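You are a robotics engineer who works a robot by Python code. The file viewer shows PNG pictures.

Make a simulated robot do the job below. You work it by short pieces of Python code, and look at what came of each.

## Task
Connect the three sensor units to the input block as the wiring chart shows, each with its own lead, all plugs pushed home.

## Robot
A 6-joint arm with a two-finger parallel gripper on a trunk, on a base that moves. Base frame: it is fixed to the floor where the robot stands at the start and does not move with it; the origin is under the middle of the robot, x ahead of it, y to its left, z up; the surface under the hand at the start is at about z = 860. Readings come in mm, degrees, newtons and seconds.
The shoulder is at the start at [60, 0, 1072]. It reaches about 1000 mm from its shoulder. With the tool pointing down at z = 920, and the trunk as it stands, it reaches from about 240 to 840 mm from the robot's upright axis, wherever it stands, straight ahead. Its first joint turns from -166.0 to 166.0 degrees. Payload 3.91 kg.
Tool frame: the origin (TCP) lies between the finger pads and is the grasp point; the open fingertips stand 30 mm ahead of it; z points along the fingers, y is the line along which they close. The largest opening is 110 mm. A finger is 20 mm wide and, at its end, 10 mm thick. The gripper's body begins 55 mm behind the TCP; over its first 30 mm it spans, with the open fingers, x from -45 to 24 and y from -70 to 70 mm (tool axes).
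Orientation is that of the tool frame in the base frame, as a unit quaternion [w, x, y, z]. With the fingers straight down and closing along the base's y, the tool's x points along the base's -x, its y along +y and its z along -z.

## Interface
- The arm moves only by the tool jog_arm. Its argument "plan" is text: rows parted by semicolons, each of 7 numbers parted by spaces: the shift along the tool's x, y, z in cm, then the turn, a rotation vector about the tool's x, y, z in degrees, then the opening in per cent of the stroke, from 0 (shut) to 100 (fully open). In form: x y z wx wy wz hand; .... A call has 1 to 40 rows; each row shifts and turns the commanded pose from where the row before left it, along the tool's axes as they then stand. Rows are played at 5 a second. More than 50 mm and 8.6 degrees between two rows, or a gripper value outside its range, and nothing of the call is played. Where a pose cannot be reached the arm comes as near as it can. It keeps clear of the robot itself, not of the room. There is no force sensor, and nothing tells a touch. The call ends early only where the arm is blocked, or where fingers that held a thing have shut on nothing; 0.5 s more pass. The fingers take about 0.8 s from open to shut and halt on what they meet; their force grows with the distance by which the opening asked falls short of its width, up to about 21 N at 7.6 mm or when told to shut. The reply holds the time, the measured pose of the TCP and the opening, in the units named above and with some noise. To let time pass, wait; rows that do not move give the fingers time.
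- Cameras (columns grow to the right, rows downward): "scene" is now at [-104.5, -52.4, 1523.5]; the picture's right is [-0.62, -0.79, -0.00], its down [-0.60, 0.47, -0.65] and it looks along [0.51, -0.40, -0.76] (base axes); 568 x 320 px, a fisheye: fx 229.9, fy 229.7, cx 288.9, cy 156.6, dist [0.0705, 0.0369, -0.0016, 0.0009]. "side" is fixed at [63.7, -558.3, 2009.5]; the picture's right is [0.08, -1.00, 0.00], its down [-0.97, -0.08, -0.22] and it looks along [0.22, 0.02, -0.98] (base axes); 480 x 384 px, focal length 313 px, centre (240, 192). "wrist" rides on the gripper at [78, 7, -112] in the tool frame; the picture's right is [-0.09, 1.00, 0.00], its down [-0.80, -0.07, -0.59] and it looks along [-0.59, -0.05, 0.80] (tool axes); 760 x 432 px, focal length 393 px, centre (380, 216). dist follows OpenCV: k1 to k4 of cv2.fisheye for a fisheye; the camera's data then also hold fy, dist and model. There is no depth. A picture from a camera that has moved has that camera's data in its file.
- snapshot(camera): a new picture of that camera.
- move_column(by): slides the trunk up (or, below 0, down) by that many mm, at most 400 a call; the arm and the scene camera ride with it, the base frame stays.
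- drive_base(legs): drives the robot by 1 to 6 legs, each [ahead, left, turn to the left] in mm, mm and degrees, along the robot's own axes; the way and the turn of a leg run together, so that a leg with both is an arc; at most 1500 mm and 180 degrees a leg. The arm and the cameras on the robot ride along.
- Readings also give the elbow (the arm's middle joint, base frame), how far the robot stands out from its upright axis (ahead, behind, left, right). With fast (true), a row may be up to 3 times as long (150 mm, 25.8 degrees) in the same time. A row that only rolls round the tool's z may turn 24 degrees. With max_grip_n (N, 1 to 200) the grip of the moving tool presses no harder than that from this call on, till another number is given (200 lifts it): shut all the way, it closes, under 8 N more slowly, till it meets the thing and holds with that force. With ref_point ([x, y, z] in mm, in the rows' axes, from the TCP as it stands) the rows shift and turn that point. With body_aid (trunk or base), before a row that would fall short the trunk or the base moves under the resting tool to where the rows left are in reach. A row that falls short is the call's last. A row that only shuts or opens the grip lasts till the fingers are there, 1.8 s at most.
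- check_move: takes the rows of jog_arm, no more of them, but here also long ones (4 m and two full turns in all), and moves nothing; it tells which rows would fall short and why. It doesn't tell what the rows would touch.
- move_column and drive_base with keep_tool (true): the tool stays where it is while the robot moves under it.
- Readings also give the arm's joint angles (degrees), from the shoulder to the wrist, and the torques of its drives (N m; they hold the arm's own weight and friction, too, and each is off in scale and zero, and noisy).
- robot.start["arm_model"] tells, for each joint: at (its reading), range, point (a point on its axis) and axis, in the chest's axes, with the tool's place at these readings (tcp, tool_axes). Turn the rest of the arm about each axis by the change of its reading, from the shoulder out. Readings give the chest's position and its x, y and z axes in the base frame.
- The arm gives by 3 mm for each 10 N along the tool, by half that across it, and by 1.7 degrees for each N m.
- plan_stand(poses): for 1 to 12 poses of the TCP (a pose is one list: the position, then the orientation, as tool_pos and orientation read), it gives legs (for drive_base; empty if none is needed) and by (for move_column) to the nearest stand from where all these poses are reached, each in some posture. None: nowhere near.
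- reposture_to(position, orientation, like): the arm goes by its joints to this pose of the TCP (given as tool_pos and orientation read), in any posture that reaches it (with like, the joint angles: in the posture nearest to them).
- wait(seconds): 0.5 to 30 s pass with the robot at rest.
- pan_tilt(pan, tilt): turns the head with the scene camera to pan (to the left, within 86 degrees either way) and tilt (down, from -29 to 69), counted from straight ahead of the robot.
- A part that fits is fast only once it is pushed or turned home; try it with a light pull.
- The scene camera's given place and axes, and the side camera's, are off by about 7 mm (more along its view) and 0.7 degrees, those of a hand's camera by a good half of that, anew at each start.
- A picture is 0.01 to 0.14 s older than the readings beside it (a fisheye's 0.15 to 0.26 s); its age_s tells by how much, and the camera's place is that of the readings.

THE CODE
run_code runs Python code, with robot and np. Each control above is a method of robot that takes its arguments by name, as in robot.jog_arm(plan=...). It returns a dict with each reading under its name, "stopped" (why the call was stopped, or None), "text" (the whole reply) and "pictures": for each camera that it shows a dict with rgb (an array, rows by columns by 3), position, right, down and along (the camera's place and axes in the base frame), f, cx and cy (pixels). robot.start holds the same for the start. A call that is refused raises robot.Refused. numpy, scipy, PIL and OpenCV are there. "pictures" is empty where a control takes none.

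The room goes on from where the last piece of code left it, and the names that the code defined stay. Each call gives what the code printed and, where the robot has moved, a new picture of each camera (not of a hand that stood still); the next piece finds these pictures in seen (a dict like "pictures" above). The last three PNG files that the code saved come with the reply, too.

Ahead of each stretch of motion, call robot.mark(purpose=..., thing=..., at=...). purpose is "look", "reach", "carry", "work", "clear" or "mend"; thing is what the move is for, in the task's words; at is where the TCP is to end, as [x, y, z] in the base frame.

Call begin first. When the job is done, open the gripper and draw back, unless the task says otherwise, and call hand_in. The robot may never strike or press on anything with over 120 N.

Request:
begin()

```text
The code runs in /workdir/runs/start0.
time: 0.0
tool_pos: [323.7, -295.8, 1225.4]
orientation: [0.001, 0.0, 1.0, 0.0]
opening: 110.1
joint angles: [38.9, 11.1, 0.0, 82.4, 0.0, 86.5, -38.9]
joint torques: [0.18, -11.19, -0.59, -8.89, -0.87, 0.06, 0.01]
elbow: [86.9, -19.6, 1502.8]
trunk travel left (down, up): [-487.0, 53.0]
robot x, y, heading: [4.7, 1.4, -0.1]
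stands out: [411.0, 280.0, 280.0, 367.0]
chest position: [0.2, 0.1, 1070.8]
chest axes: [[1.0, 0.0, -0.0002], [0.0, 1.0, 0.0007], [0.0002, -0.0007, 1.0]]
head pan, tilt: [-38.2, 49.3]
at 0 s; pictures: scene, wrist, side
```

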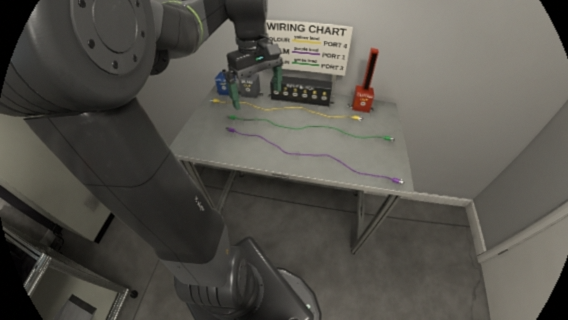

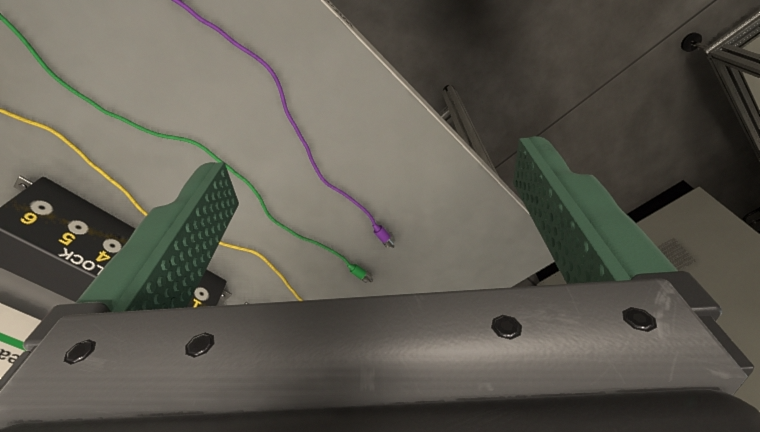

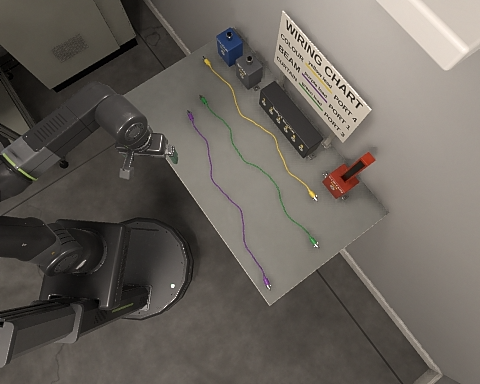

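```python
from PIL import Image
import cv2
s=robot.start
print({k:v for k,v in s.items() if k not in('pictures',)})
for k,p in s['pictures'].items():
    print(k,{a:b for a,b in p.items() if a!='rgb'})
def up(rgb,box=None,sc=3,name='a.png'):
    im=Image.fromarray(np.asarray(rgb).astype(np.uint8))
    if box: im=im.crop(box)
    im=im.resize((int(im.width*sc),int(im.height*sc)),Image.LANCZOS); im.save(name)
P=s['pictures']
up(P['side']['rgb'],(170,0,400,310),5,'a.png')
up(P['scene']['rgb'],(190,10,430,200),6,'b.png')
up(P['wrist']['rgb'],None,2,'c.png')
```

```text
{'stopped': None, 'text': 'time: 0.0\ntool_pos: [323.7, -295.8, 1225.4]\norientation: [0.001, 0.0, 1.0, 0.0]\nopening: 110.1\njoint angles: [38.9, 11.1, 0.0, 82.4, 0.0, 86.5, -38.9]\njoint torques: [0.18, -11.19, -0.59, -8.89, -0.87, 0.06, 0.01]\nelbow: [86.9, -19.6, 1502.8]\ntrunk travel left (down, up): [-487.0, 53.0]\nrobot x, y, heading: [4.7, 1.4, -0.1]\nstands out: [411.0, 280.0, 280.0, 367.0]\nchest position: [0.2, 0.1, 1070.8]\nchest axes: [[1.0, 0.0, -0.0002], [0.0, 1.0, 0.0007], [0.0002, -0.0007, 1.0]]\nhead pan, tilt: [-38.2, 49.3]', 'time': 0.0, 'tool_pos': [323.7, -295.8, 1225.4], 'orientation': [0.001, 0.0, 1.0, 0.0], 'opening': 110.1, 'joint angles': [38.9, 11.1, 0.0, 82.4, 0.0, 86.5, -38.9], 'joint torques': [0.18, -11.19, -0.59, -8.89, -0.87, 0.06, 0.01], 'elbow': [86.9, -19.6, 1502.8], 'trunk travel left (down, up)': [-487.0, 53.0], 'robot x, y, heading': [4.7, 1.4, -0.1], 'stands out': [411.0, 280.0, 280.0, 367.0], 'chest position': [0.2, 0.1, 1070.8], 'chest axes': [[1.0, 0.0, -0.0002], [0.0, 1.0, 0.0007], [0.0002, -0.0007, 1.0]], 'head pan, tilt': [-38.2, 49.3], 'arm_model': {'at': [38.9, 11.14, 0.0, 82.35, 0.0, 86.51, -38.9], 'range': [[-164.0, 164.0], [-84.0, 118.0], [0.0, 0.0], [2.0, 152.0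], [-164.0, 164.0], [-115.0, 115.0], [-172.0, 172.0]], 'point': [[59.8, 0.6, -179.9], [59.8, 0.8, 0.1], [79.2, -14.8, 126.7], [86.2, -20.3, 431.7], [173.3, -90.6, 374.8], [322.6, -294.8, 360.1], [322.6, -294.8, 290.1]], 'axis': [[0.0002, -0.0007, -1.0], [0.6279, 0.7783, -0.0004], [0.0, 0.0, 0.0], [0.6279, 0.7783, -0.0004], [0.7768, -0.6268, -0.0604], [0.6279, 0.7783, -0.0005], [0.0001, -0.0007, -1.0]], 'slides': [False, False, False, False, False, False, False], 'tcp': [322.6, -294.9, 155.1], 'tool_axes': [[-1.0, 0.0, -0.0001], [0.0, 1.0, -0.0007], [0.0001, -0.0007, -1.0]]}}
scene {'position': array([-104.5,  -52.4, 1523.5]), 'right': array([-6.180e-01, -7.862e-01, -4.000e-04]), 'down': array([-0.5964,  0.4692, -0.6512]), 'along': array([ 0.5122, -0.4022, -0.7589]), 'f': 229.9, 'cx': 288.9, 'cy': 156.6, 'fy': 229.7, 'dist': array([ 0.0705,  0.0369, -0.0016,  0.0009]), 'model': 'fisheye', 'age_s': 0.188}
wrist {'position': array([ 244.9, -289.9, 1336.3]), 'right': array([0.0875, 0.9961, 0.0018]), 'down': array([ 0.8009, -0.0713,  0.5944]), 'along': array([ 0.5923, -0.0506, -0.8042]), 'f': 393.4, 'cx': 380.0, 'cy': 216.0, 'age_s': 0.041}
side {'position': array([  63.7, -558.3, 2009.5]), 'right': array([ 0.0812, -0.9967,  0.    ]), 'down': array([-0.9725, -0.0793, -0.219 ]), 'along': array([ 0.2182,  0.0178, -0.9757]), 'f': 312.6, 'cx': 240.0, 'cy': 192.0, 'age_s': 0.025}
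at 0 s; pictures: a.png, b.png, c.png
```

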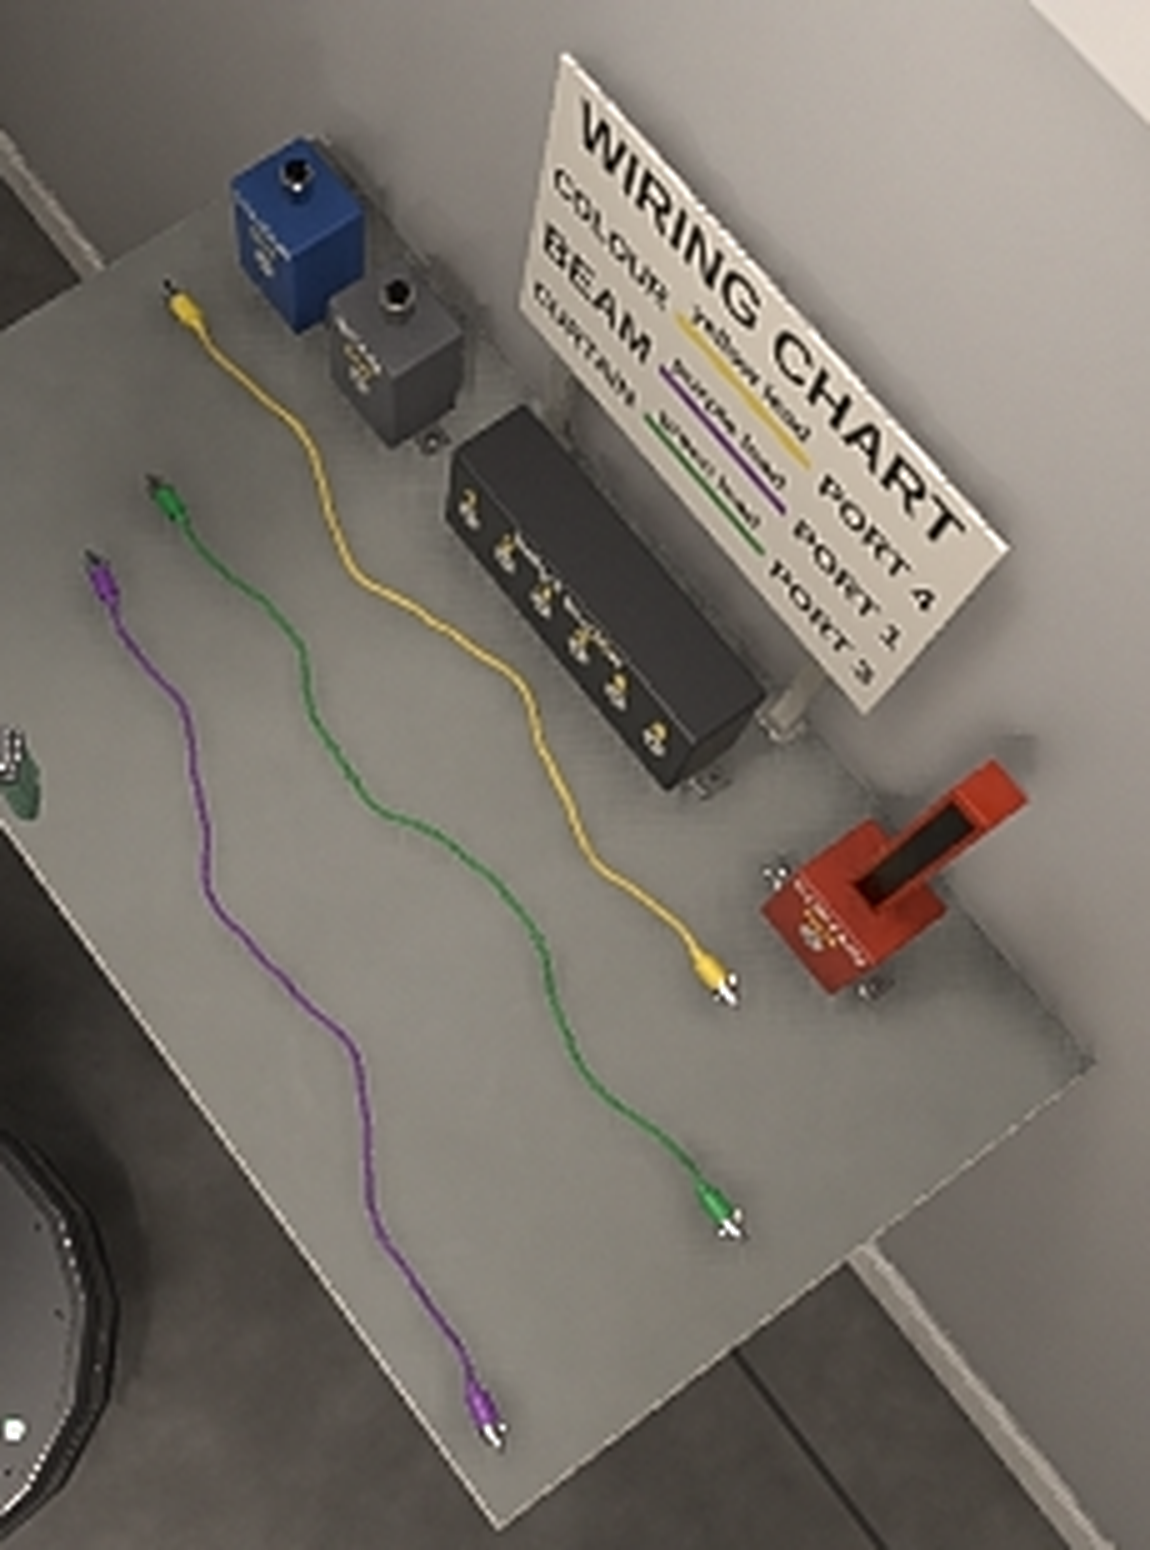

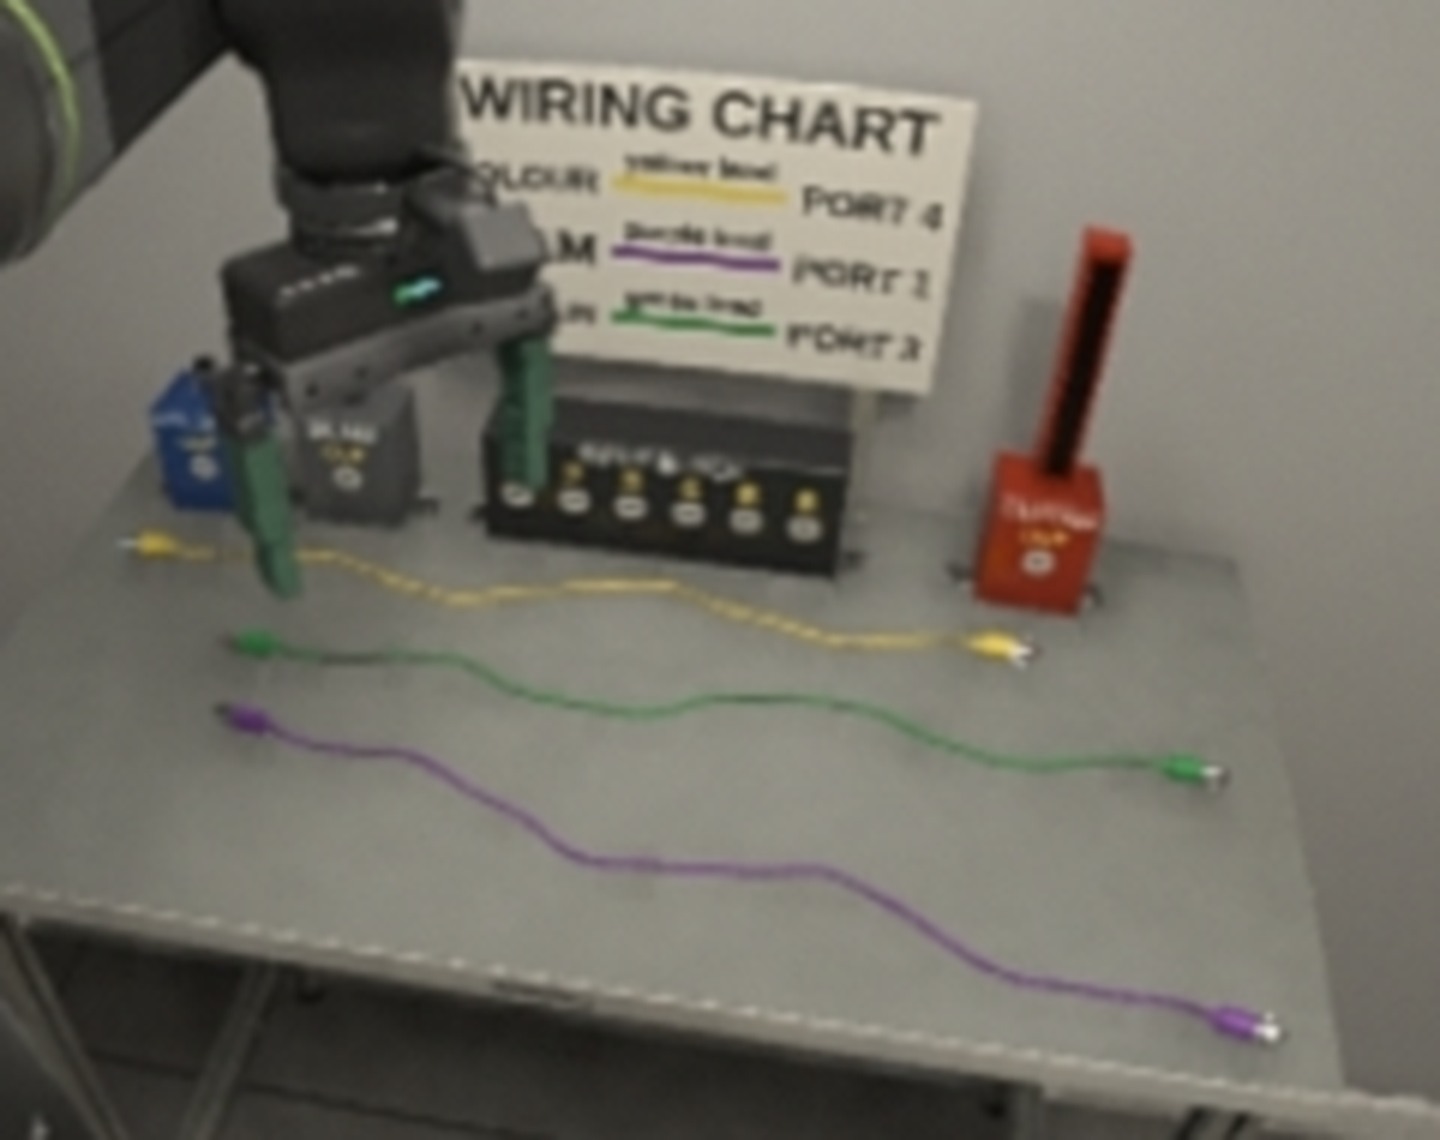

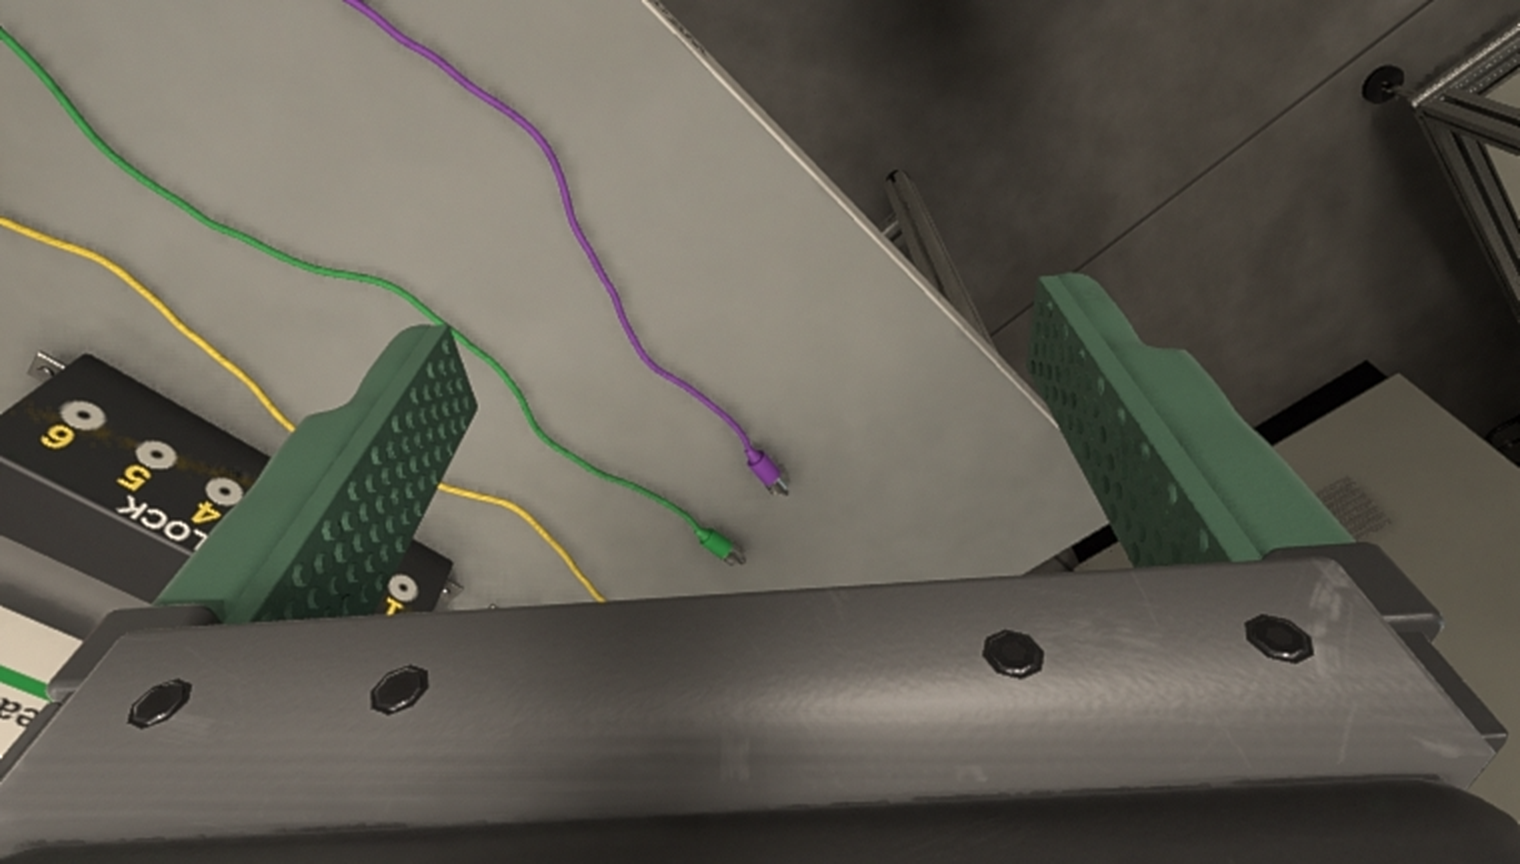

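```python
from scipy.spatial.transform import Rotation as Rot
from scipy.optimize import least_squares
np.set_printoptions(precision=2,suppress=True,linewidth=150)
def snap(cam,n=1):
    ims=[];pos=[];ax=[]
    for i in range(n):
        r=robot.snapshot(camera=cam); p=r['pictures'][cam]; ims.append(p['rgb'].astype(float))
        pos.append(p['position']); ax.append([p['right'],p['down'],p['along']])
    p=dict(p); p['rgb']=np.mean(ims,0); p['position']=np.mean(pos,0); a=np.mean(ax,0)
    p['right'],p['down'],p['along']=a
    p['r']={k:v for k,v in r.items() if k!='pictures'}
    return p
def ray(p,u,v):
    x=(u-p['cx'])/p['f']; y=(v-p['cy'])/p.get('fy',p['f'])
    if p.get('model')=='fisheye':
        td=np.hypot(x,y); k=p['dist']; t=td
        for i in range(30): t=td/(1+k[0]*t**2+k[1]*t**4+k[2]*t**6+k[3]*t**8)
        d=np.array([x/td*np.sin(t),y/td*np.sin(t),np.cos(t)])
    else: d=np.array([x,y,1.])
    d=d[0]*np.array(p['right'])+d[1]*np.array(p['down'])+d[2]*np.array(p['along'])
    return np.array(p['position'],float),d/np.linalg.norm(d)
def onz(p,u,v,z):
    o,d=ray(p,u,v); return o+d*(z-o[2])/d[2]
def proj(p,X):
    d=np.asarray(X,float)-p['position']; x=d@p['right'];y=d@p['down'];z=d@p['along']
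    if p.get('model')=='fisheye':
        r=np.hypot(x,y); t=np.arctan2(r,z);k=p['dist']; td=t*(1+k[0]*t**2+k[1]*t**4+k[2]*t**6+k[3]*t**8)
        return np.stack([p['cx']+p['f']*td*x/r,p['cy']+p['fy']*td*y/r],-1)
    return np.stack([p['cx']+p['f']*x/z,p['cy']+p['f']*y/z],-1)
def tri(obs):
    A=np.zeros((3,3));b=np.zeros(3)
    rs=[ray(*o) for o in obs]
    for o,d in rs:
        M=np.eye(3)-np.outer(d,d);A+=M;b+=M@o
    X=np.linalg.solve(A,b)
    return X,[round(float(np.linalg.norm(np.cross(X-o,d))),2) for o,d in rs]
S0=snap('side',6);C0=snap('scene',6);W0=snap('wrist',6)
print(W0['r']['text'])
up(W0['rgb'],(330,205,420,295),10,'a.png')
up(S0['rgb'],(200,10,380,170),8,'b.png')
up(W0['rgb'],(0,160,240,330),6,'c.png')
```

```text
taken
at 0 s; pictures: a.png, b.png, c.png
```

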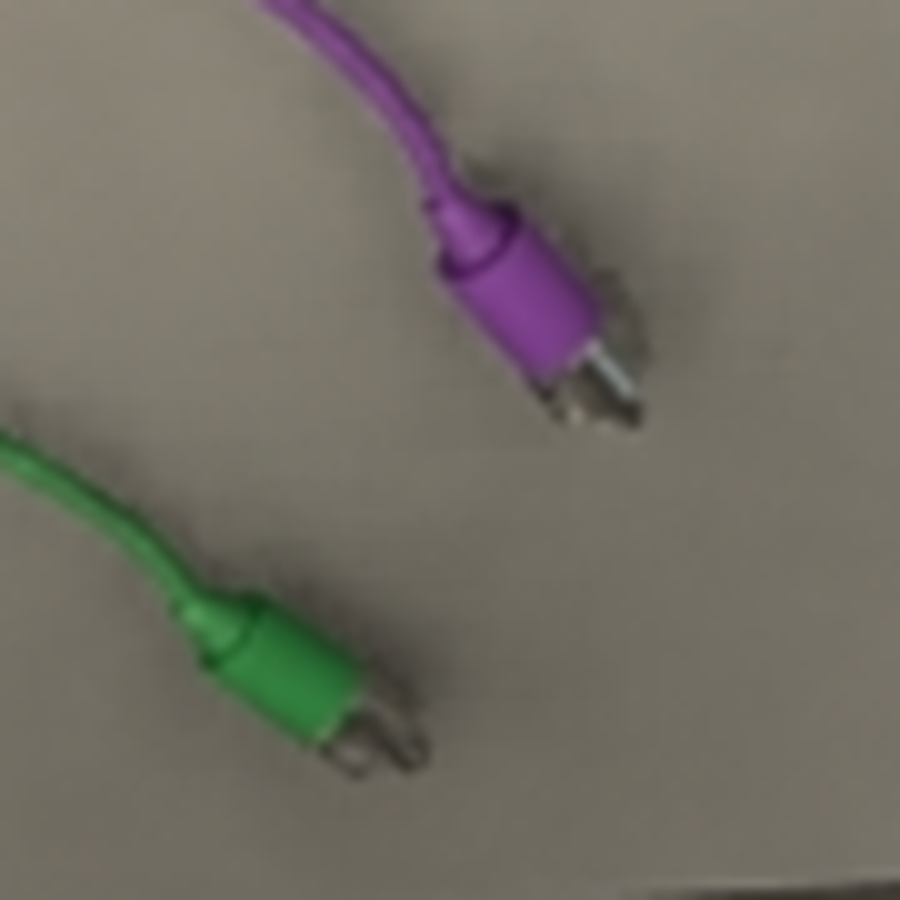

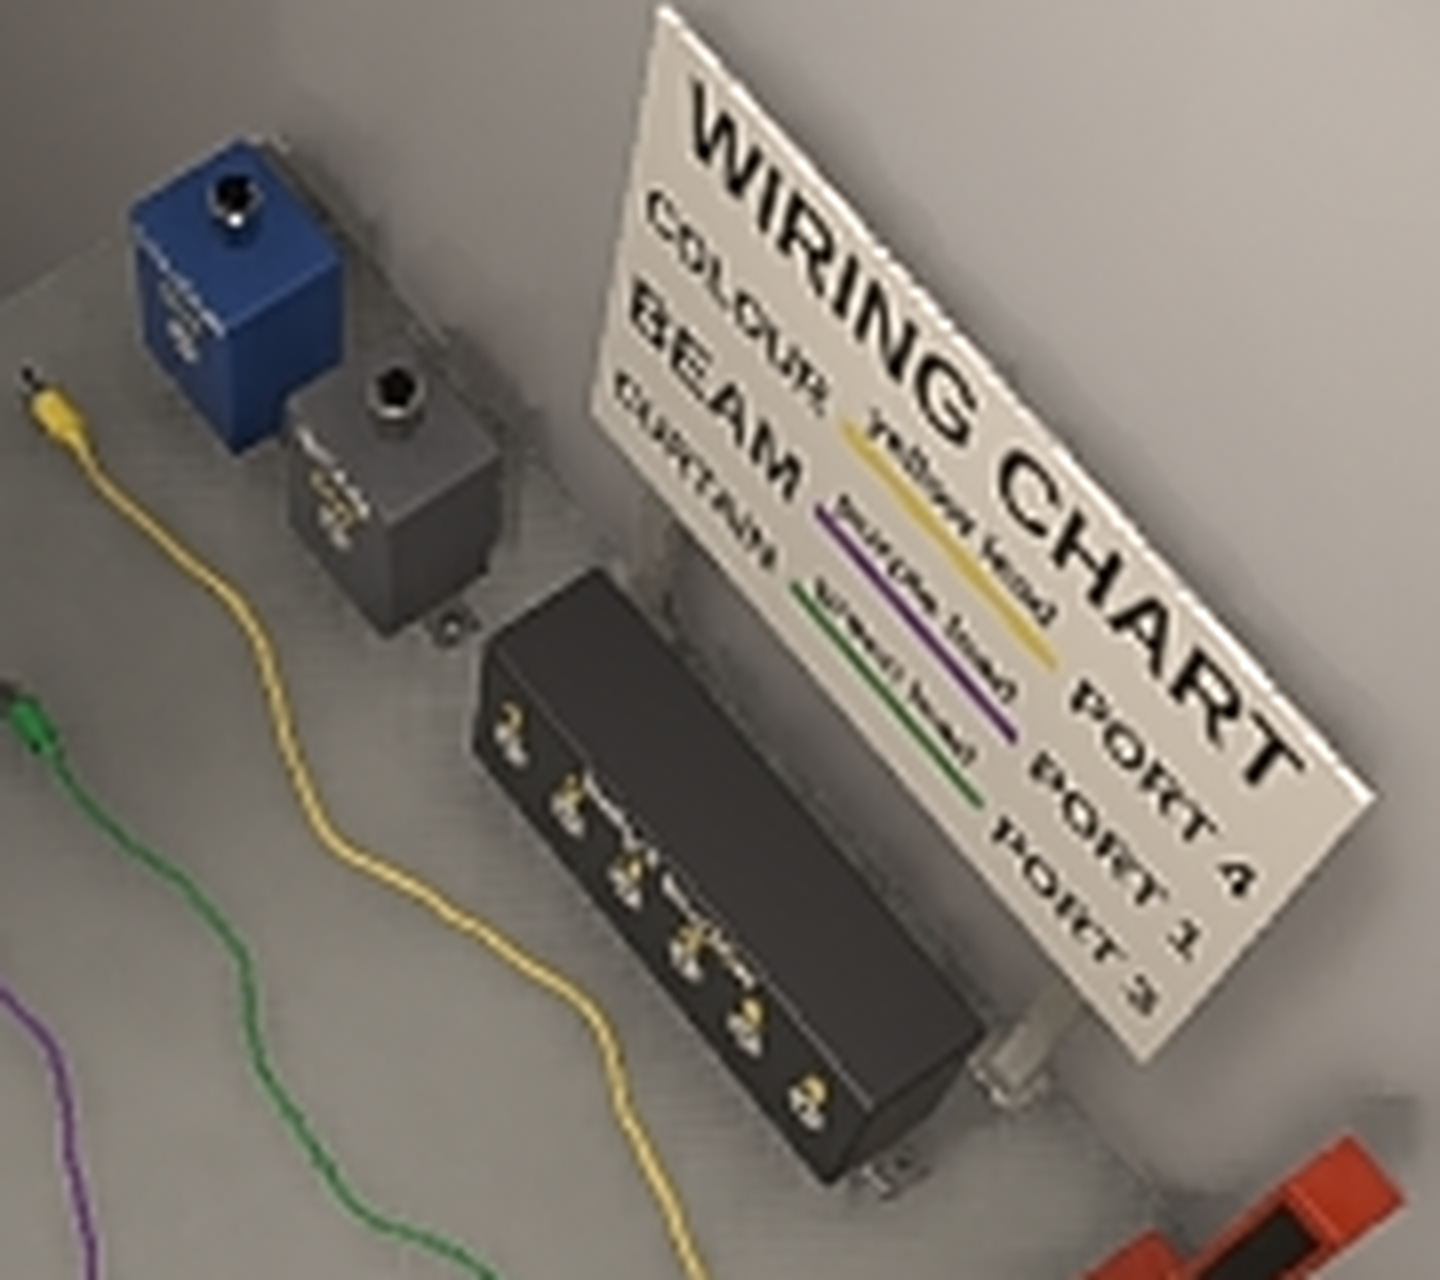

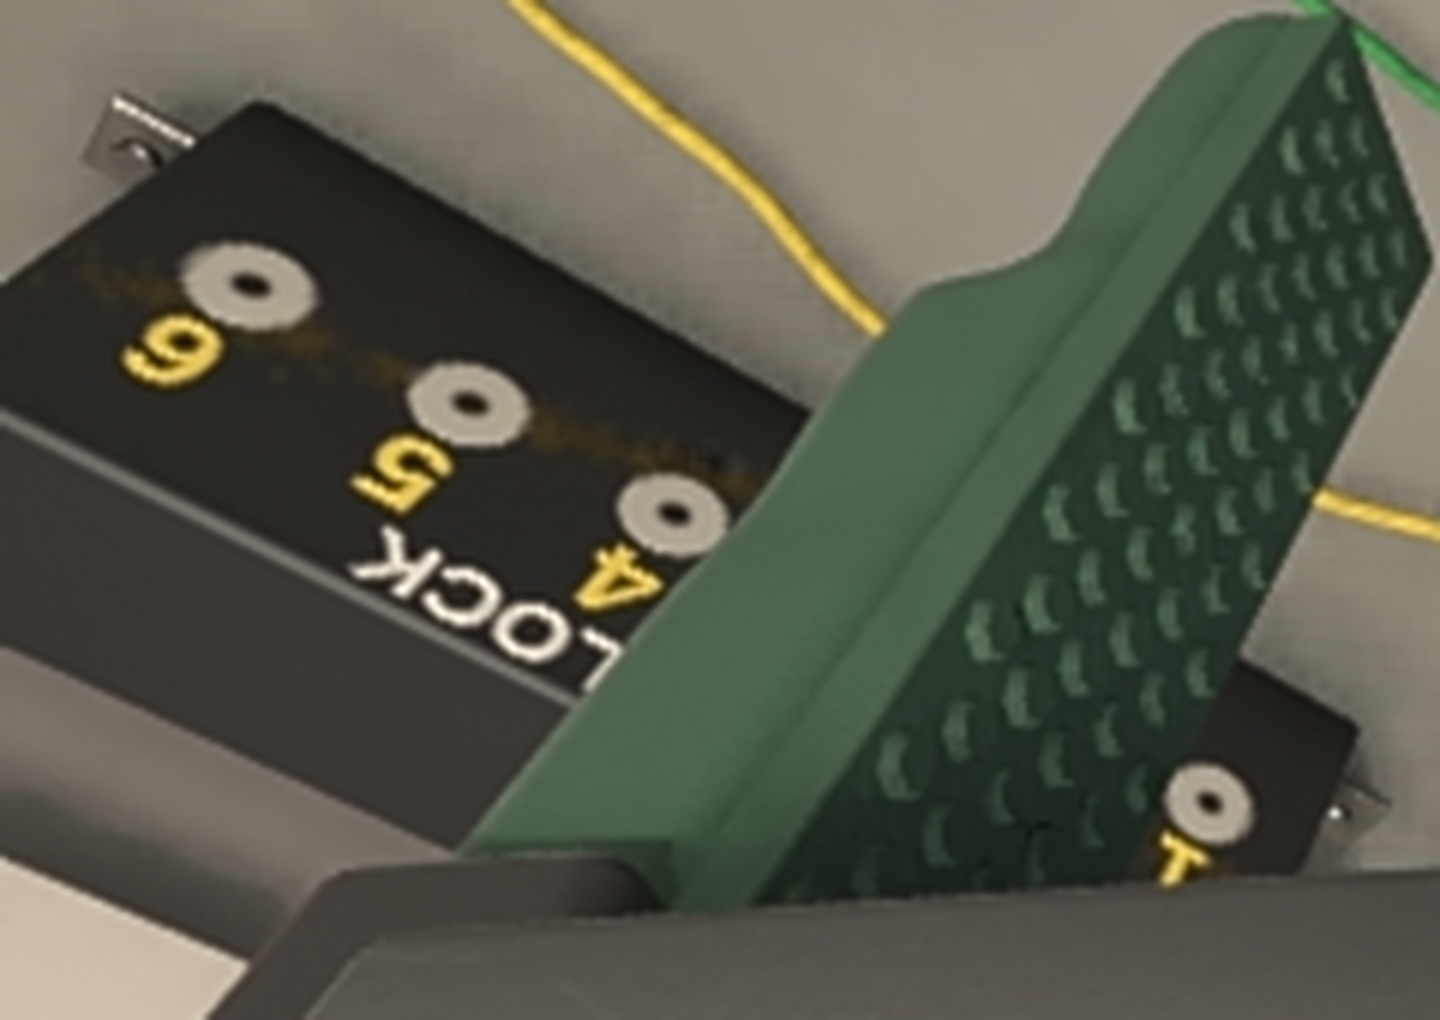

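```python
def sd(x,y): return (S0,170+x/5,0+y/5)
def sc(x,y): return (C0,190+x/6,10+y/6)
def w2(x,y): return (W0,x/2,y/2)
def sd8(x,y): return (S0,200+x/8,10+y/8)
def w6(x,y): return (W0,x/6,160+y/6)
def w10(x,y): return (W0,330+x/10,205+y/10)
pts={
'pL':[sd(102,582),sc(247,718),w10(522,297)],
'gL':[sd(167,502),sc(257,643),w10(285,670)],
'yL':[sd(184,309),sc(155,544)],
'pR':[sd(481,1405),sc(1237,1024)],
'gR':[sd(713,1203),sc(1184,769)],
'yR':[sd(710,970),sc(992,645)],
'P1':[sd8(512,745),sc(518,493),w6(1210,802)],
'P4':[sd8(686,960),sc(688,513),w6(674,513)],
'P5':[sd8(745,1033),sc(746,520),w6(469,403)],
'P6':[sd8(808,1107),sc(805,527),w6(250,285)],
'P3':[sd8(626,887),sc(631,506)],
'COL':[sd8(183,342),sc(205,466)],
'BEAM':[sd8(336,528),sc(348,477)],
'CUR':[sd(812,936),sc(1038,562)],
'tabFR':[sd(499,1526),sc(1345,1090)],
'tabBR':[sd(1095,1062),sc(1238,560)],
'blkBotR':[sd8(830,1188),sc(835,574),w6(262,100)],
'blkTopR':[sd8(868,1115),sc(848,470)],
'blkTopRB':[sd8(985,1030),sc(853,430)],
'chartTR':[sd8(1375,797),sc(977,100)],
'chartBR':[sd8(1143,1062),sc(930,393)],
'redTopFR':[sd(866,968),sc(1105,510)],
'redBotFR':[sd(833,993),sc(1080,614)],
'redTop':[sd(992,795),sc(1108,238)],
}
X={}
for k,o in pts.items():
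    X[k],e=tri(o); print(k,X[k],e, onz(*o[0],866))
```

```text
pL [ 623.44 -312.64  856.65] [8.54, 8.2, 11.19] [ 609.6  -316.49  866.  ]
gL [ 693.38 -358.06  861.62] [7.12, 8.67, 12.15] [ 682.99 -360.43  866.  ]
yL [ 872.21 -349.6   852.14] [4.8, 4.8] [ 858.32 -355.73  866.  ]
pR [   7.45 -656.86  844.66] [2.02, 2.02] [   6.56 -655.59  866.  ]
gR [ 165.48 -817.35  847.49] [3.15, 3.15] [ 160.94 -814.25  866.  ]
yR [ 343.87 -808.43  846.64] [6.12, 6.12] [ 333.67 -806.72  866.  ]
P1 [ 676.19 -599.26  905.92] [7.01, 11.62, 12.14] [ 690.79 -603.59  866.  ]
P4 [ 570.49 -689.29  905.59] [5.89, 12.0, 11.94] [ 582.5 -696.1  866. ]
P5 [ 534.98 -718.91  906.23] [5.26, 11.93, 11.72] [ 546.72 -726.62  866.  ]
P6 [ 500.38 -750.08  905.66] [4.89, 11.51, 11.17] [ 511.07 -758.69  866.  ]
P3 [ 611.67 -659.61  890.19] [5.14, 5.14] [ 618.74 -664.66  866.  ]
COL [ 892.43 -417.    891.63] [5.66, 5.66] [ 906.16 -418.02  866.  ]
BEAM [ 793.82 -503.36  890.83] [5.75, 5.75] [ 804.69 -506.07  866.  ]
CUR [ 363.76 -874.57  888.32] [3.84, 3.84] [ 366.1  -882.41  866.  ]
tabFR [ -71.92 -674.59  842.37] [4.08, 4.08] [ -73.11 -673.12  866.  ]
tabBR [  295.78 -1105.05   836.79] [3.12, 3.12] [  287.13 -1092.46   866.  ]
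blkBotR [ 479.46 -770.08  859.88] [6.53, 9.83, 9.3] [ 470.77 -770.81  866.  ]
blkTopR [ 482.07 -768.26  949.63] [5.81, 5.81] [ 509.33 -787.76  866.  ]
blkTopRB [ 528.02 -821.29  944.98] [4.72, 4.72] [ 557.77 -843.12  866.  ]
chartTR [ 509.23 -887.98 1212.62] [4.11, 4.11] [  697.4  -1033.86   866.  ]
chartBR [ 507.25 -885.79  969.16] [3.72, 3.72] [ 547.42 -920.01  866.  ]
redTopFR [ 328.27 -894.18  951.01] [4.81, 4.81] [ 344.69 -923.13  866.  ]
redBotFR [ 331.22 -904.57  843.15] [2.67, 2.67] [ 323.54 -898.76  866.  ]
redTop [ 387.98 -903.14 1148.17] [4.27, 4.27] [  488.91 -1018.33   866.  ]
at 0 s; pictures: none, as the robot has not moved
```

```python
print(W0['r'])
for i in range(4):
    p=robot.snapshot(camera='wrist')['pictures']['wrist']; print(p['position'],np.round(p['along'],4).tolist(),np.round(p['right'],4).tolist())
ang=np.radians(40.6)
U=np.array([np.cos(ang),np.sin(ang),0]);N=np.array([np.sin(ang),-np.cos(ang),0]);Z=np.array([0,0,1.])
def T(n,u,z): return n*N+u*U+z*Z
def tn(X): X=np.asarray(X); return np.array([X@N,X@U,X[2]])
def q2R(q): return Rot.from_quat([q[1],q[2],q[3],q[0]]).as_matrix()
def R2q(R): q=Rot.from_matrix(R).as_quat(); return [q[3],q[0],q[1],q[2]]
def Rtool(d,pitch=15,roll=0):
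    d=np.array(d,float);d/=np.linalg.norm(d)
    x=-d;z=-Z-(-Z@d)*d;z/=np.linalg.norm(z);y=np.cross(z,x)
    R=np.stack([x,y,z],1)
    R=Rot.from_rotvec(d*np.radians(roll)).as_matrix()@R
    return R@Rot.from_rotvec([0,-np.radians(pitch),0]).as_matrix()
print(Rtool([1,0,0]))
for k in X: print(k,tn(X[k]))
poses=[]
for k,d in [('yR',-U),('yL',U),('gL',U),('gR',-U),('pR',-U),('pL',U)]:
    x=X[k].copy();x[2]=890;poses.append([*map(float,x),*map(float,R2q(Rtool(d)))])
for k in ['P4','COL','P3','CUR','P1','BEAM']:
    x=X[k]-10*N;x[2]=930;poses.append([*map(float,x),*map(float,R2q(Rtool(N)))])
print(robot.plan_stand(poses=poses))
up(W0['rgb'],(170,140,270,240),10,'a.png')
up(W0['rgb'],(490,120,590,220),10,'b.png')
up(S0['rgb'],(0,70,300,384),4,'c.png')
```

```text
{'stopped': None, 'text': 'taken', 'taken': ''}
[ 244.9 -289.9 1336.3] [0.5923, -0.0506, -0.8042] [0.0875, 0.9961, 0.0018]
[ 244.9 -289.9 1336.3] [0.5923, -0.0506, -0.8042] [0.0875, 0.9961, 0.0018]
[ 244.9 -289.9 1336.3] [0.5923, -0.0506, -0.8042] [0.0875, 0.9961, 0.0018]
[ 244.9 -289.9 1336.3] [0.5923, -0.0506, -0.8042] [0.0875, 0.9961, 0.0018]
[[-0.97  0.    0.26]
 [ 0.    1.    0.  ]
 [-0.26  0.   -0.97]]
pL [643.1  269.91 856.65]
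gL [723.1  293.45 861.62]
yL [833.06 434.73 852.14]
pR [ 503.58 -421.81  844.66]
gR [ 728.28 -406.26  847.49]
yR [ 837.6  -265.02  846.64]
P1 [895.04 123.43 905.92]
P4 [894.62 -15.41 905.59]
P5 [894.   -61.65 906.23]
P6 [ 895.15 -108.21  905.66]
P3 [898.88  35.17 890.19]
COL [897.39 406.22 891.63]
BEAM [898.79 275.15 890.83]
CUR [ 900.76 -292.96  888.32]
tabFR [ 465.39 -493.61  842.37]
tabBR [1031.52 -494.56  836.79]
blkBotR [ 896.72 -137.1   859.88]
blkTopR [ 897.03 -133.95  949.63]
blkTopRB [ 967.2  -133.57  944.98]
chartTR [1005.61 -191.23 1212.62]
chartBR [1002.66 -191.31  969.16]
redTopFR [ 892.55 -332.66  951.01]
redBotFR [ 902.36 -337.18  843.15]
redTop [ 938.22 -293.16 1148.17]
{'stopped': None, 'text': 'legs: [[150.0, -225.0, 0.0]]\nby: -100.0', 'legs': [[150.0, -225.0, 0.0]], 'by': -100.0, 'pictures': {}}
at 0 s; pictures: scene, wrist, side, a.png, b.png, c.png
```

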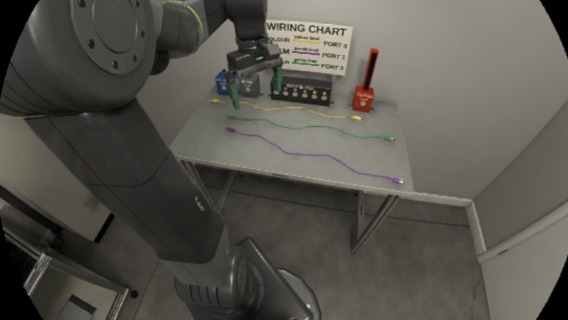

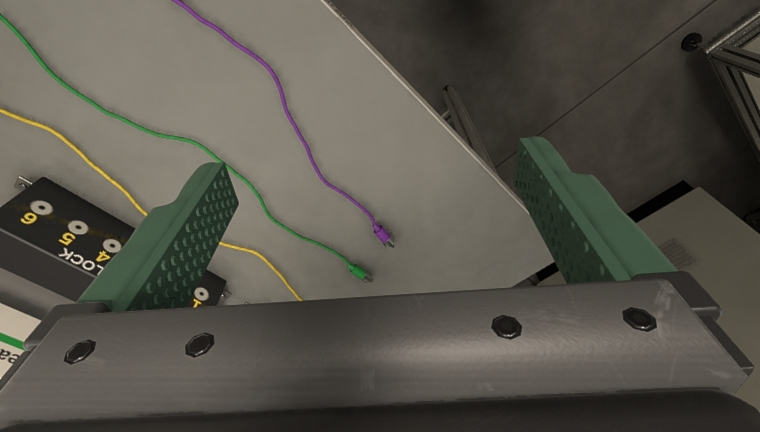

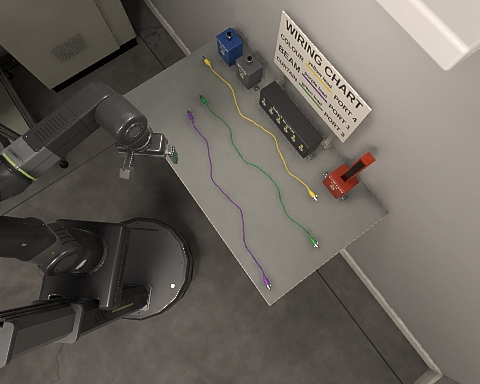

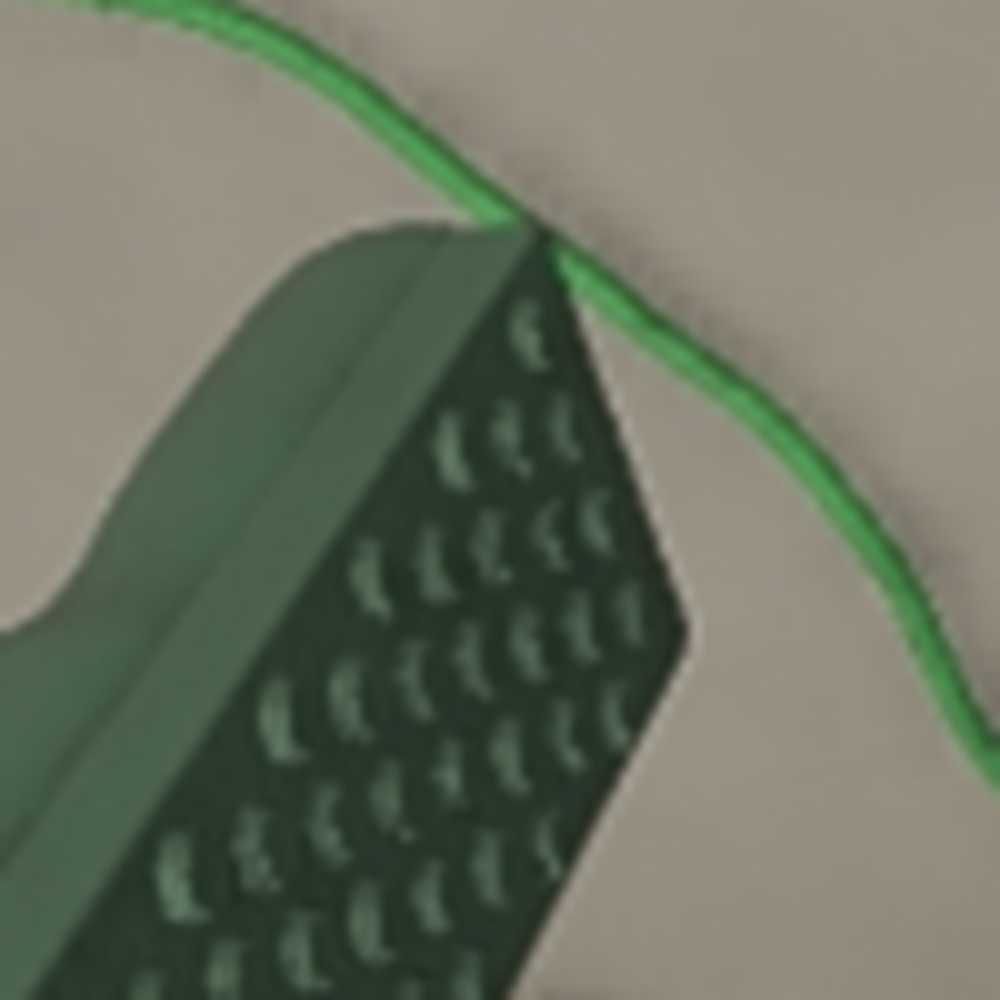

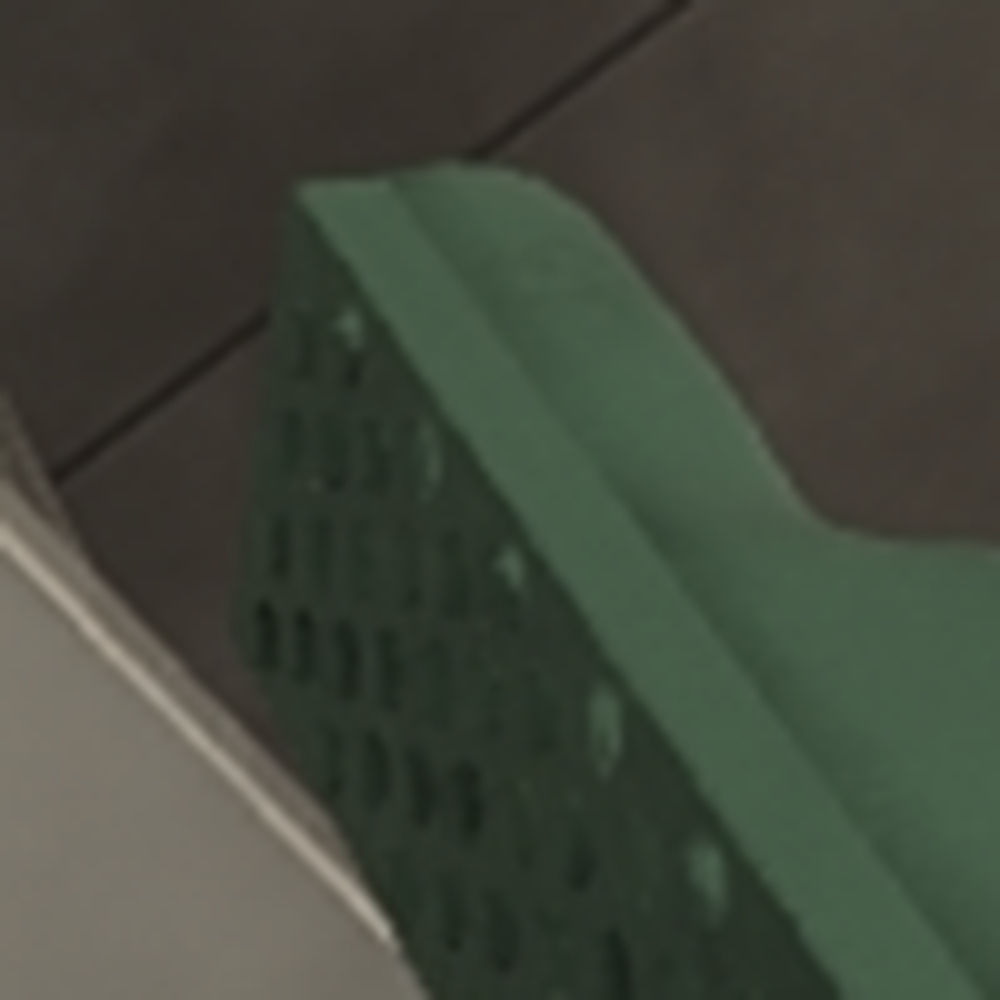

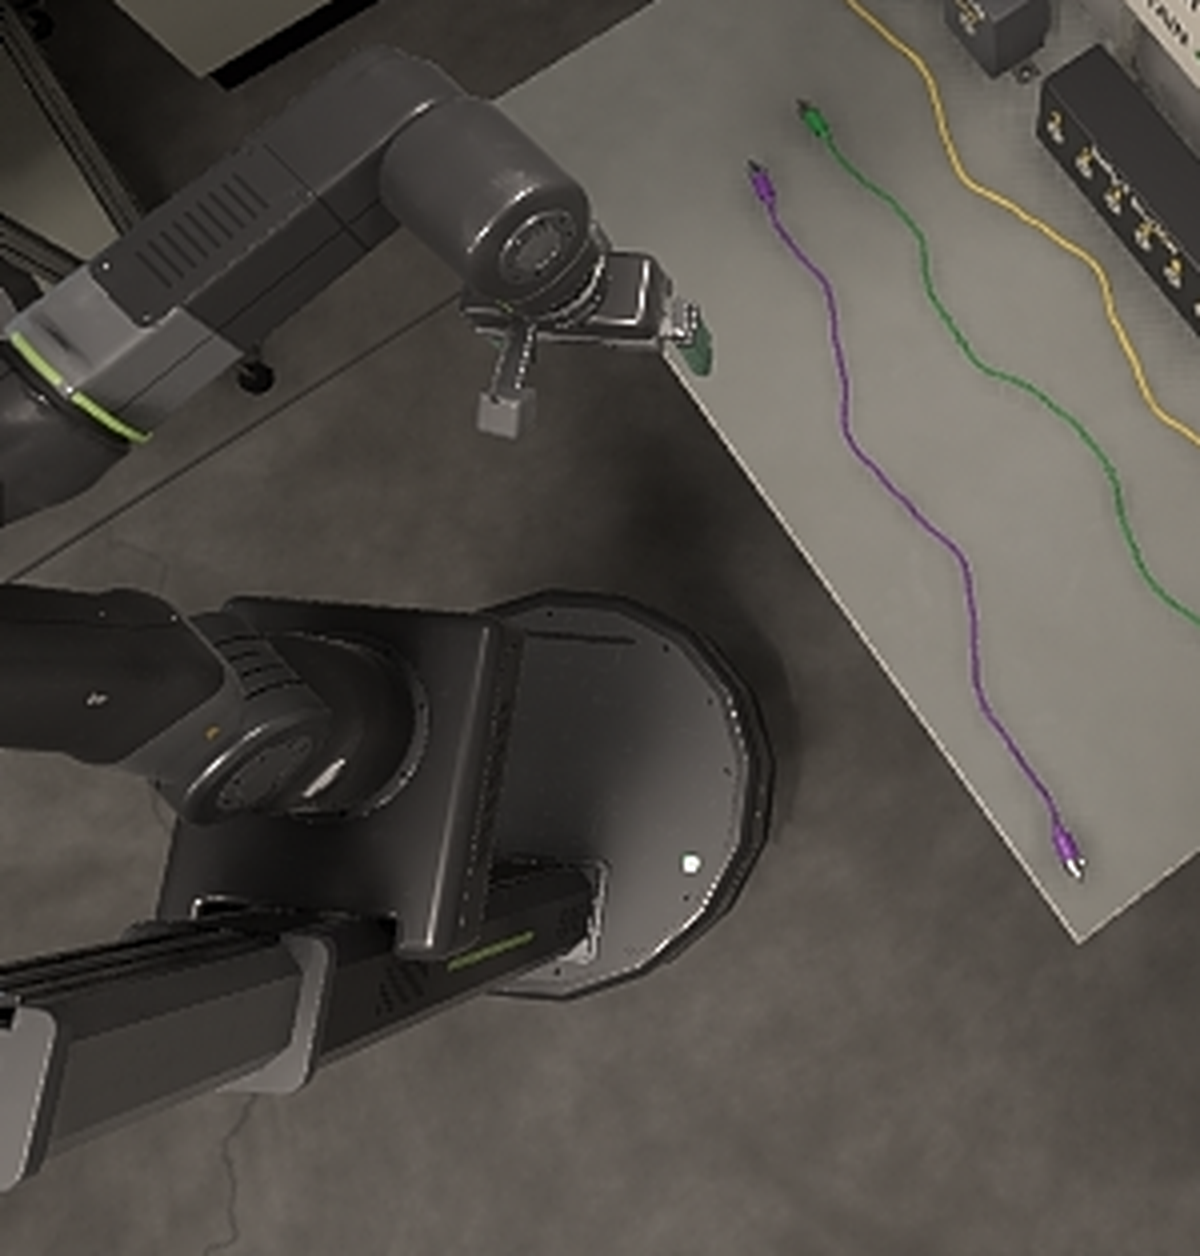

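```python
def Rtool(d,pitch=15,roll=0):
    d=np.array(d,float);d/=np.linalg.norm(d)
    x=-d;z=-Z-(-Z@d)*d;z/=np.linalg.norm(z);y=np.cross(z,x)
    R=np.stack([x,y,z],1)
    R=Rot.from_rotvec(d*np.radians(roll)).as_matrix()@R
    return R@Rot.from_rotvec([0,-np.radians(pitch),0]).as_matrix()
print(Rtool([1,0,0]), 'z axis col', Rtool([1,0,0])[:,2])
R0=q2R(s['orientation']);p0=np.array(s['tool_pos'])
w=s['pictures']['wrist']
Rc0=R0.T@np.stack([w['right'],w['down'],w['along']],1); tc0=R0.T@(w['position']-p0)
print(np.round(Rc0,4).tolist(),tc0)
camT=dict(position=tc0,right=Rc0[:,0],down=Rc0[:,1],along=Rc0[:,2],f=393.4,cx=380,cy=216)
FP=np.array([[10,-55,30],[-10,-55,30],[10,55,30],[-10,55,30.]]);FU=np.array([[224.0,162.6],[238.9,203.0],[519.4,138.5],[513.3,183.5]])
print(proj(camT,FP),FU)
for u in FU: print(onz(camT,*u,30))
for u in [(61,317),(668,279),(25,345),(720,308),(752,370)]: print(u,onz(camT,*u,-55))
poses=[]
for k,d in [('yR',-U),('yL',U),('gL',U),('gR',-U),('pR',-U),('pL',U)]:
    x=X[k].copy();x[2]=890;poses.append([*map(float,x),*map(float,R2q(Rtool(d)))])
for k in ['P4','COL','P3','CUR','P1','BEAM']:
    x=X[k]-10*N;x[2]=930;poses.append([*map(float,x),*map(float,R2q(Rtool(N)))])
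for p in poses: print(np.array(p),robot.plan_stand(poses=[p])['text'].replace('\n',' '))
```

```text
[[-0.97  0.    0.26]
 [ 0.    1.    0.  ]
 [-0.26  0.   -0.97]] z axis col [ 0.26  0.   -0.97]
[[-0.0875, -0.8021, -0.5907], [0.9961, -0.0713, -0.0506], [-0.0016, -0.5928, 0.8054]] [  78.58    5.9  -111.06]
[[242.63 155.26]
 [256.3  196.85]
 [521.87 132.68]
 [515.82 177.32]] [[224.  162.6]
 [238.9 203. ]
 [519.4 138.5]
 [513.3 183.5]]
[  7.43 -63.46  30.  ]
[-12.46 -63.39  30.  ]
[ 7.61 54.33 30.  ]
[-12.96  54.28  30.  ]
(61, 317) [ 16.43 -69.18 -55.  ]
(668, 279) [ 16.68  58.63 -55.  ]
(25, 345) [  7.67 -83.14 -55.  ]
(720, 308) [  6.64  72.76 -55.  ]
(752, 370) [-18.23  90.55 -55.  ]
[ 343.87 -808.43  890.      0.05    0.93    0.34   -0.12] legs: [[75.0, -225.0, 0.0]] by: 0.0
[ 872.21 -349.6   890.      0.12   -0.34    0.93    0.05] legs: [[225.0, -75.0, 0.0]] by: 0.0
[ 693.38 -358.06  890.      0.12   -0.34    0.93    0.05] legs: [[75.0, -75.0, 0.0]] by: 0.0
[ 165.48 -817.35  890.      0.05    0.93    0.34   -0.12] legs: [[75.0, -150.0, 0.0]] by: 0.0
[   7.45 -656.86  890.      0.05    0.93    0.34   -0.12] legs: [] by: 0.0
[ 623.44 -312.64  890.      0.12   -0.34    0.93    0.05] legs: [] by: 0.0
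[ 563.99 -681.7   930.      0.12    0.41    0.9    -0.05] legs: [[75.0, -150.0, 0.0]] by: 0.0
[ 885.92 -409.41  930.      0.12    0.41    0.9    -0.05] legs: [[225.0, -75.0, 0.0]] by: 0.0
[ 605.17 -652.01  930.      0.12    0.41    0.9    -0.05] legs: [[75.0, -150.0, 0.0]] by: 0.0
[ 357.25 -866.98  930.      0.12    0.41    0.9    -0.05] legs: [[75.0, -225.0, 0.0]] by: 0.0
[ 669.68 -591.66  930.      0.12    0.41    0.9    -0.05] legs: [[150.0, -150.0, 0.0]] by: 0.0
[ 787.31 -495.77  930.      0.12    0.41    0.9    -0.05] legs: [[150.0, -150.0, 0.0]] by: 0.0
at 0 s; pictures: scene, wrist, side
```

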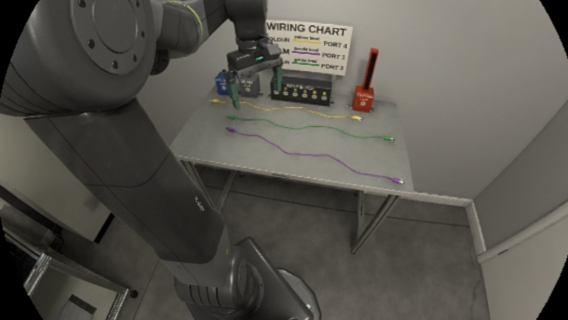

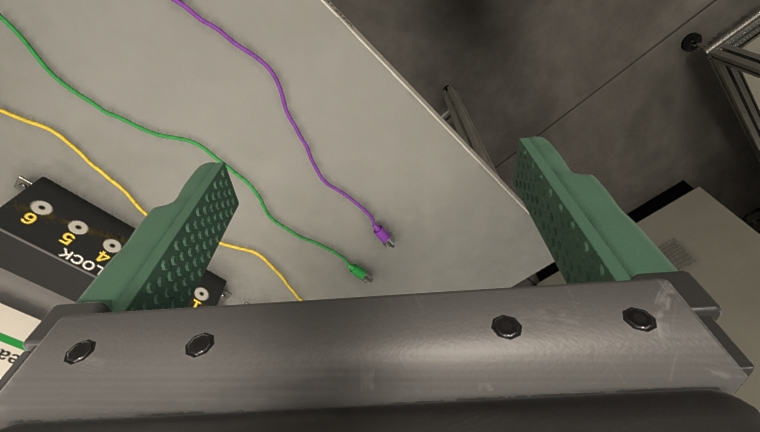

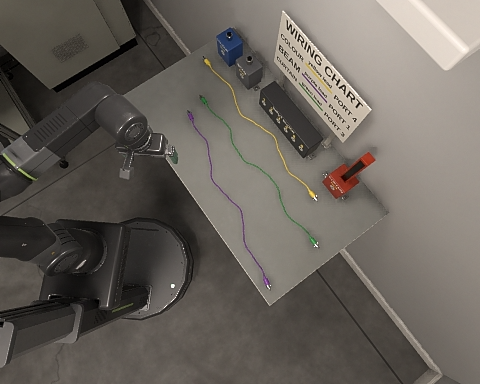

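```python
for z in (820,860,890):
    print(z,[onz(S0,x/4,70+y/4,z) for x,y in [(490,615),(520,625),(440,960),(235,598)]])
def rel(p0,R0,p1,R1):
    return R0.T@(np.array(p1)-p0)/10, np.degrees(Rot.from_matrix(R0.T@R1).as_rotvec())
def row(p0,R0,p1,R1,g):
    d,w=rel(p0,R0,p1,R1); return ' '.join('%.4f'%v for v in [*d,*w,g])
for n,u in [(723,293),(760,293),(780,293),(800,293)]:
    print(n,u,robot.check_move(plan=row(p0,R0,T(n,u,890),Rtool(U),30))['text'])
```

```text
820 [array([ 169.67, -100.13,  820.  ]), array([ 162.55, -130.14,  820.  ]), array([-141.6 , -106.09,  820.  ]), array([166.  , 145.53, 820.  ])]
860 [array([ 166.11, -115.54,  860.  ]), array([ 159.22, -144.54,  860.  ]), array([-134.7 , -121.29,  860.  ]), array([162.56, 121.86, 860.  ])]
890 [array([ 163.43, -127.09,  890.  ]), array([ 156.73, -155.34,  890.  ]), array([-129.52, -132.7 ,  890.  ]), array([159.98, 104.11, 890.  ])]
723 293 every row is in reach
760 293 every row is in reach
780 293 every row is in reach
800 293 every row is in reach
at 0 s; pictures: scene, wrist, side
```

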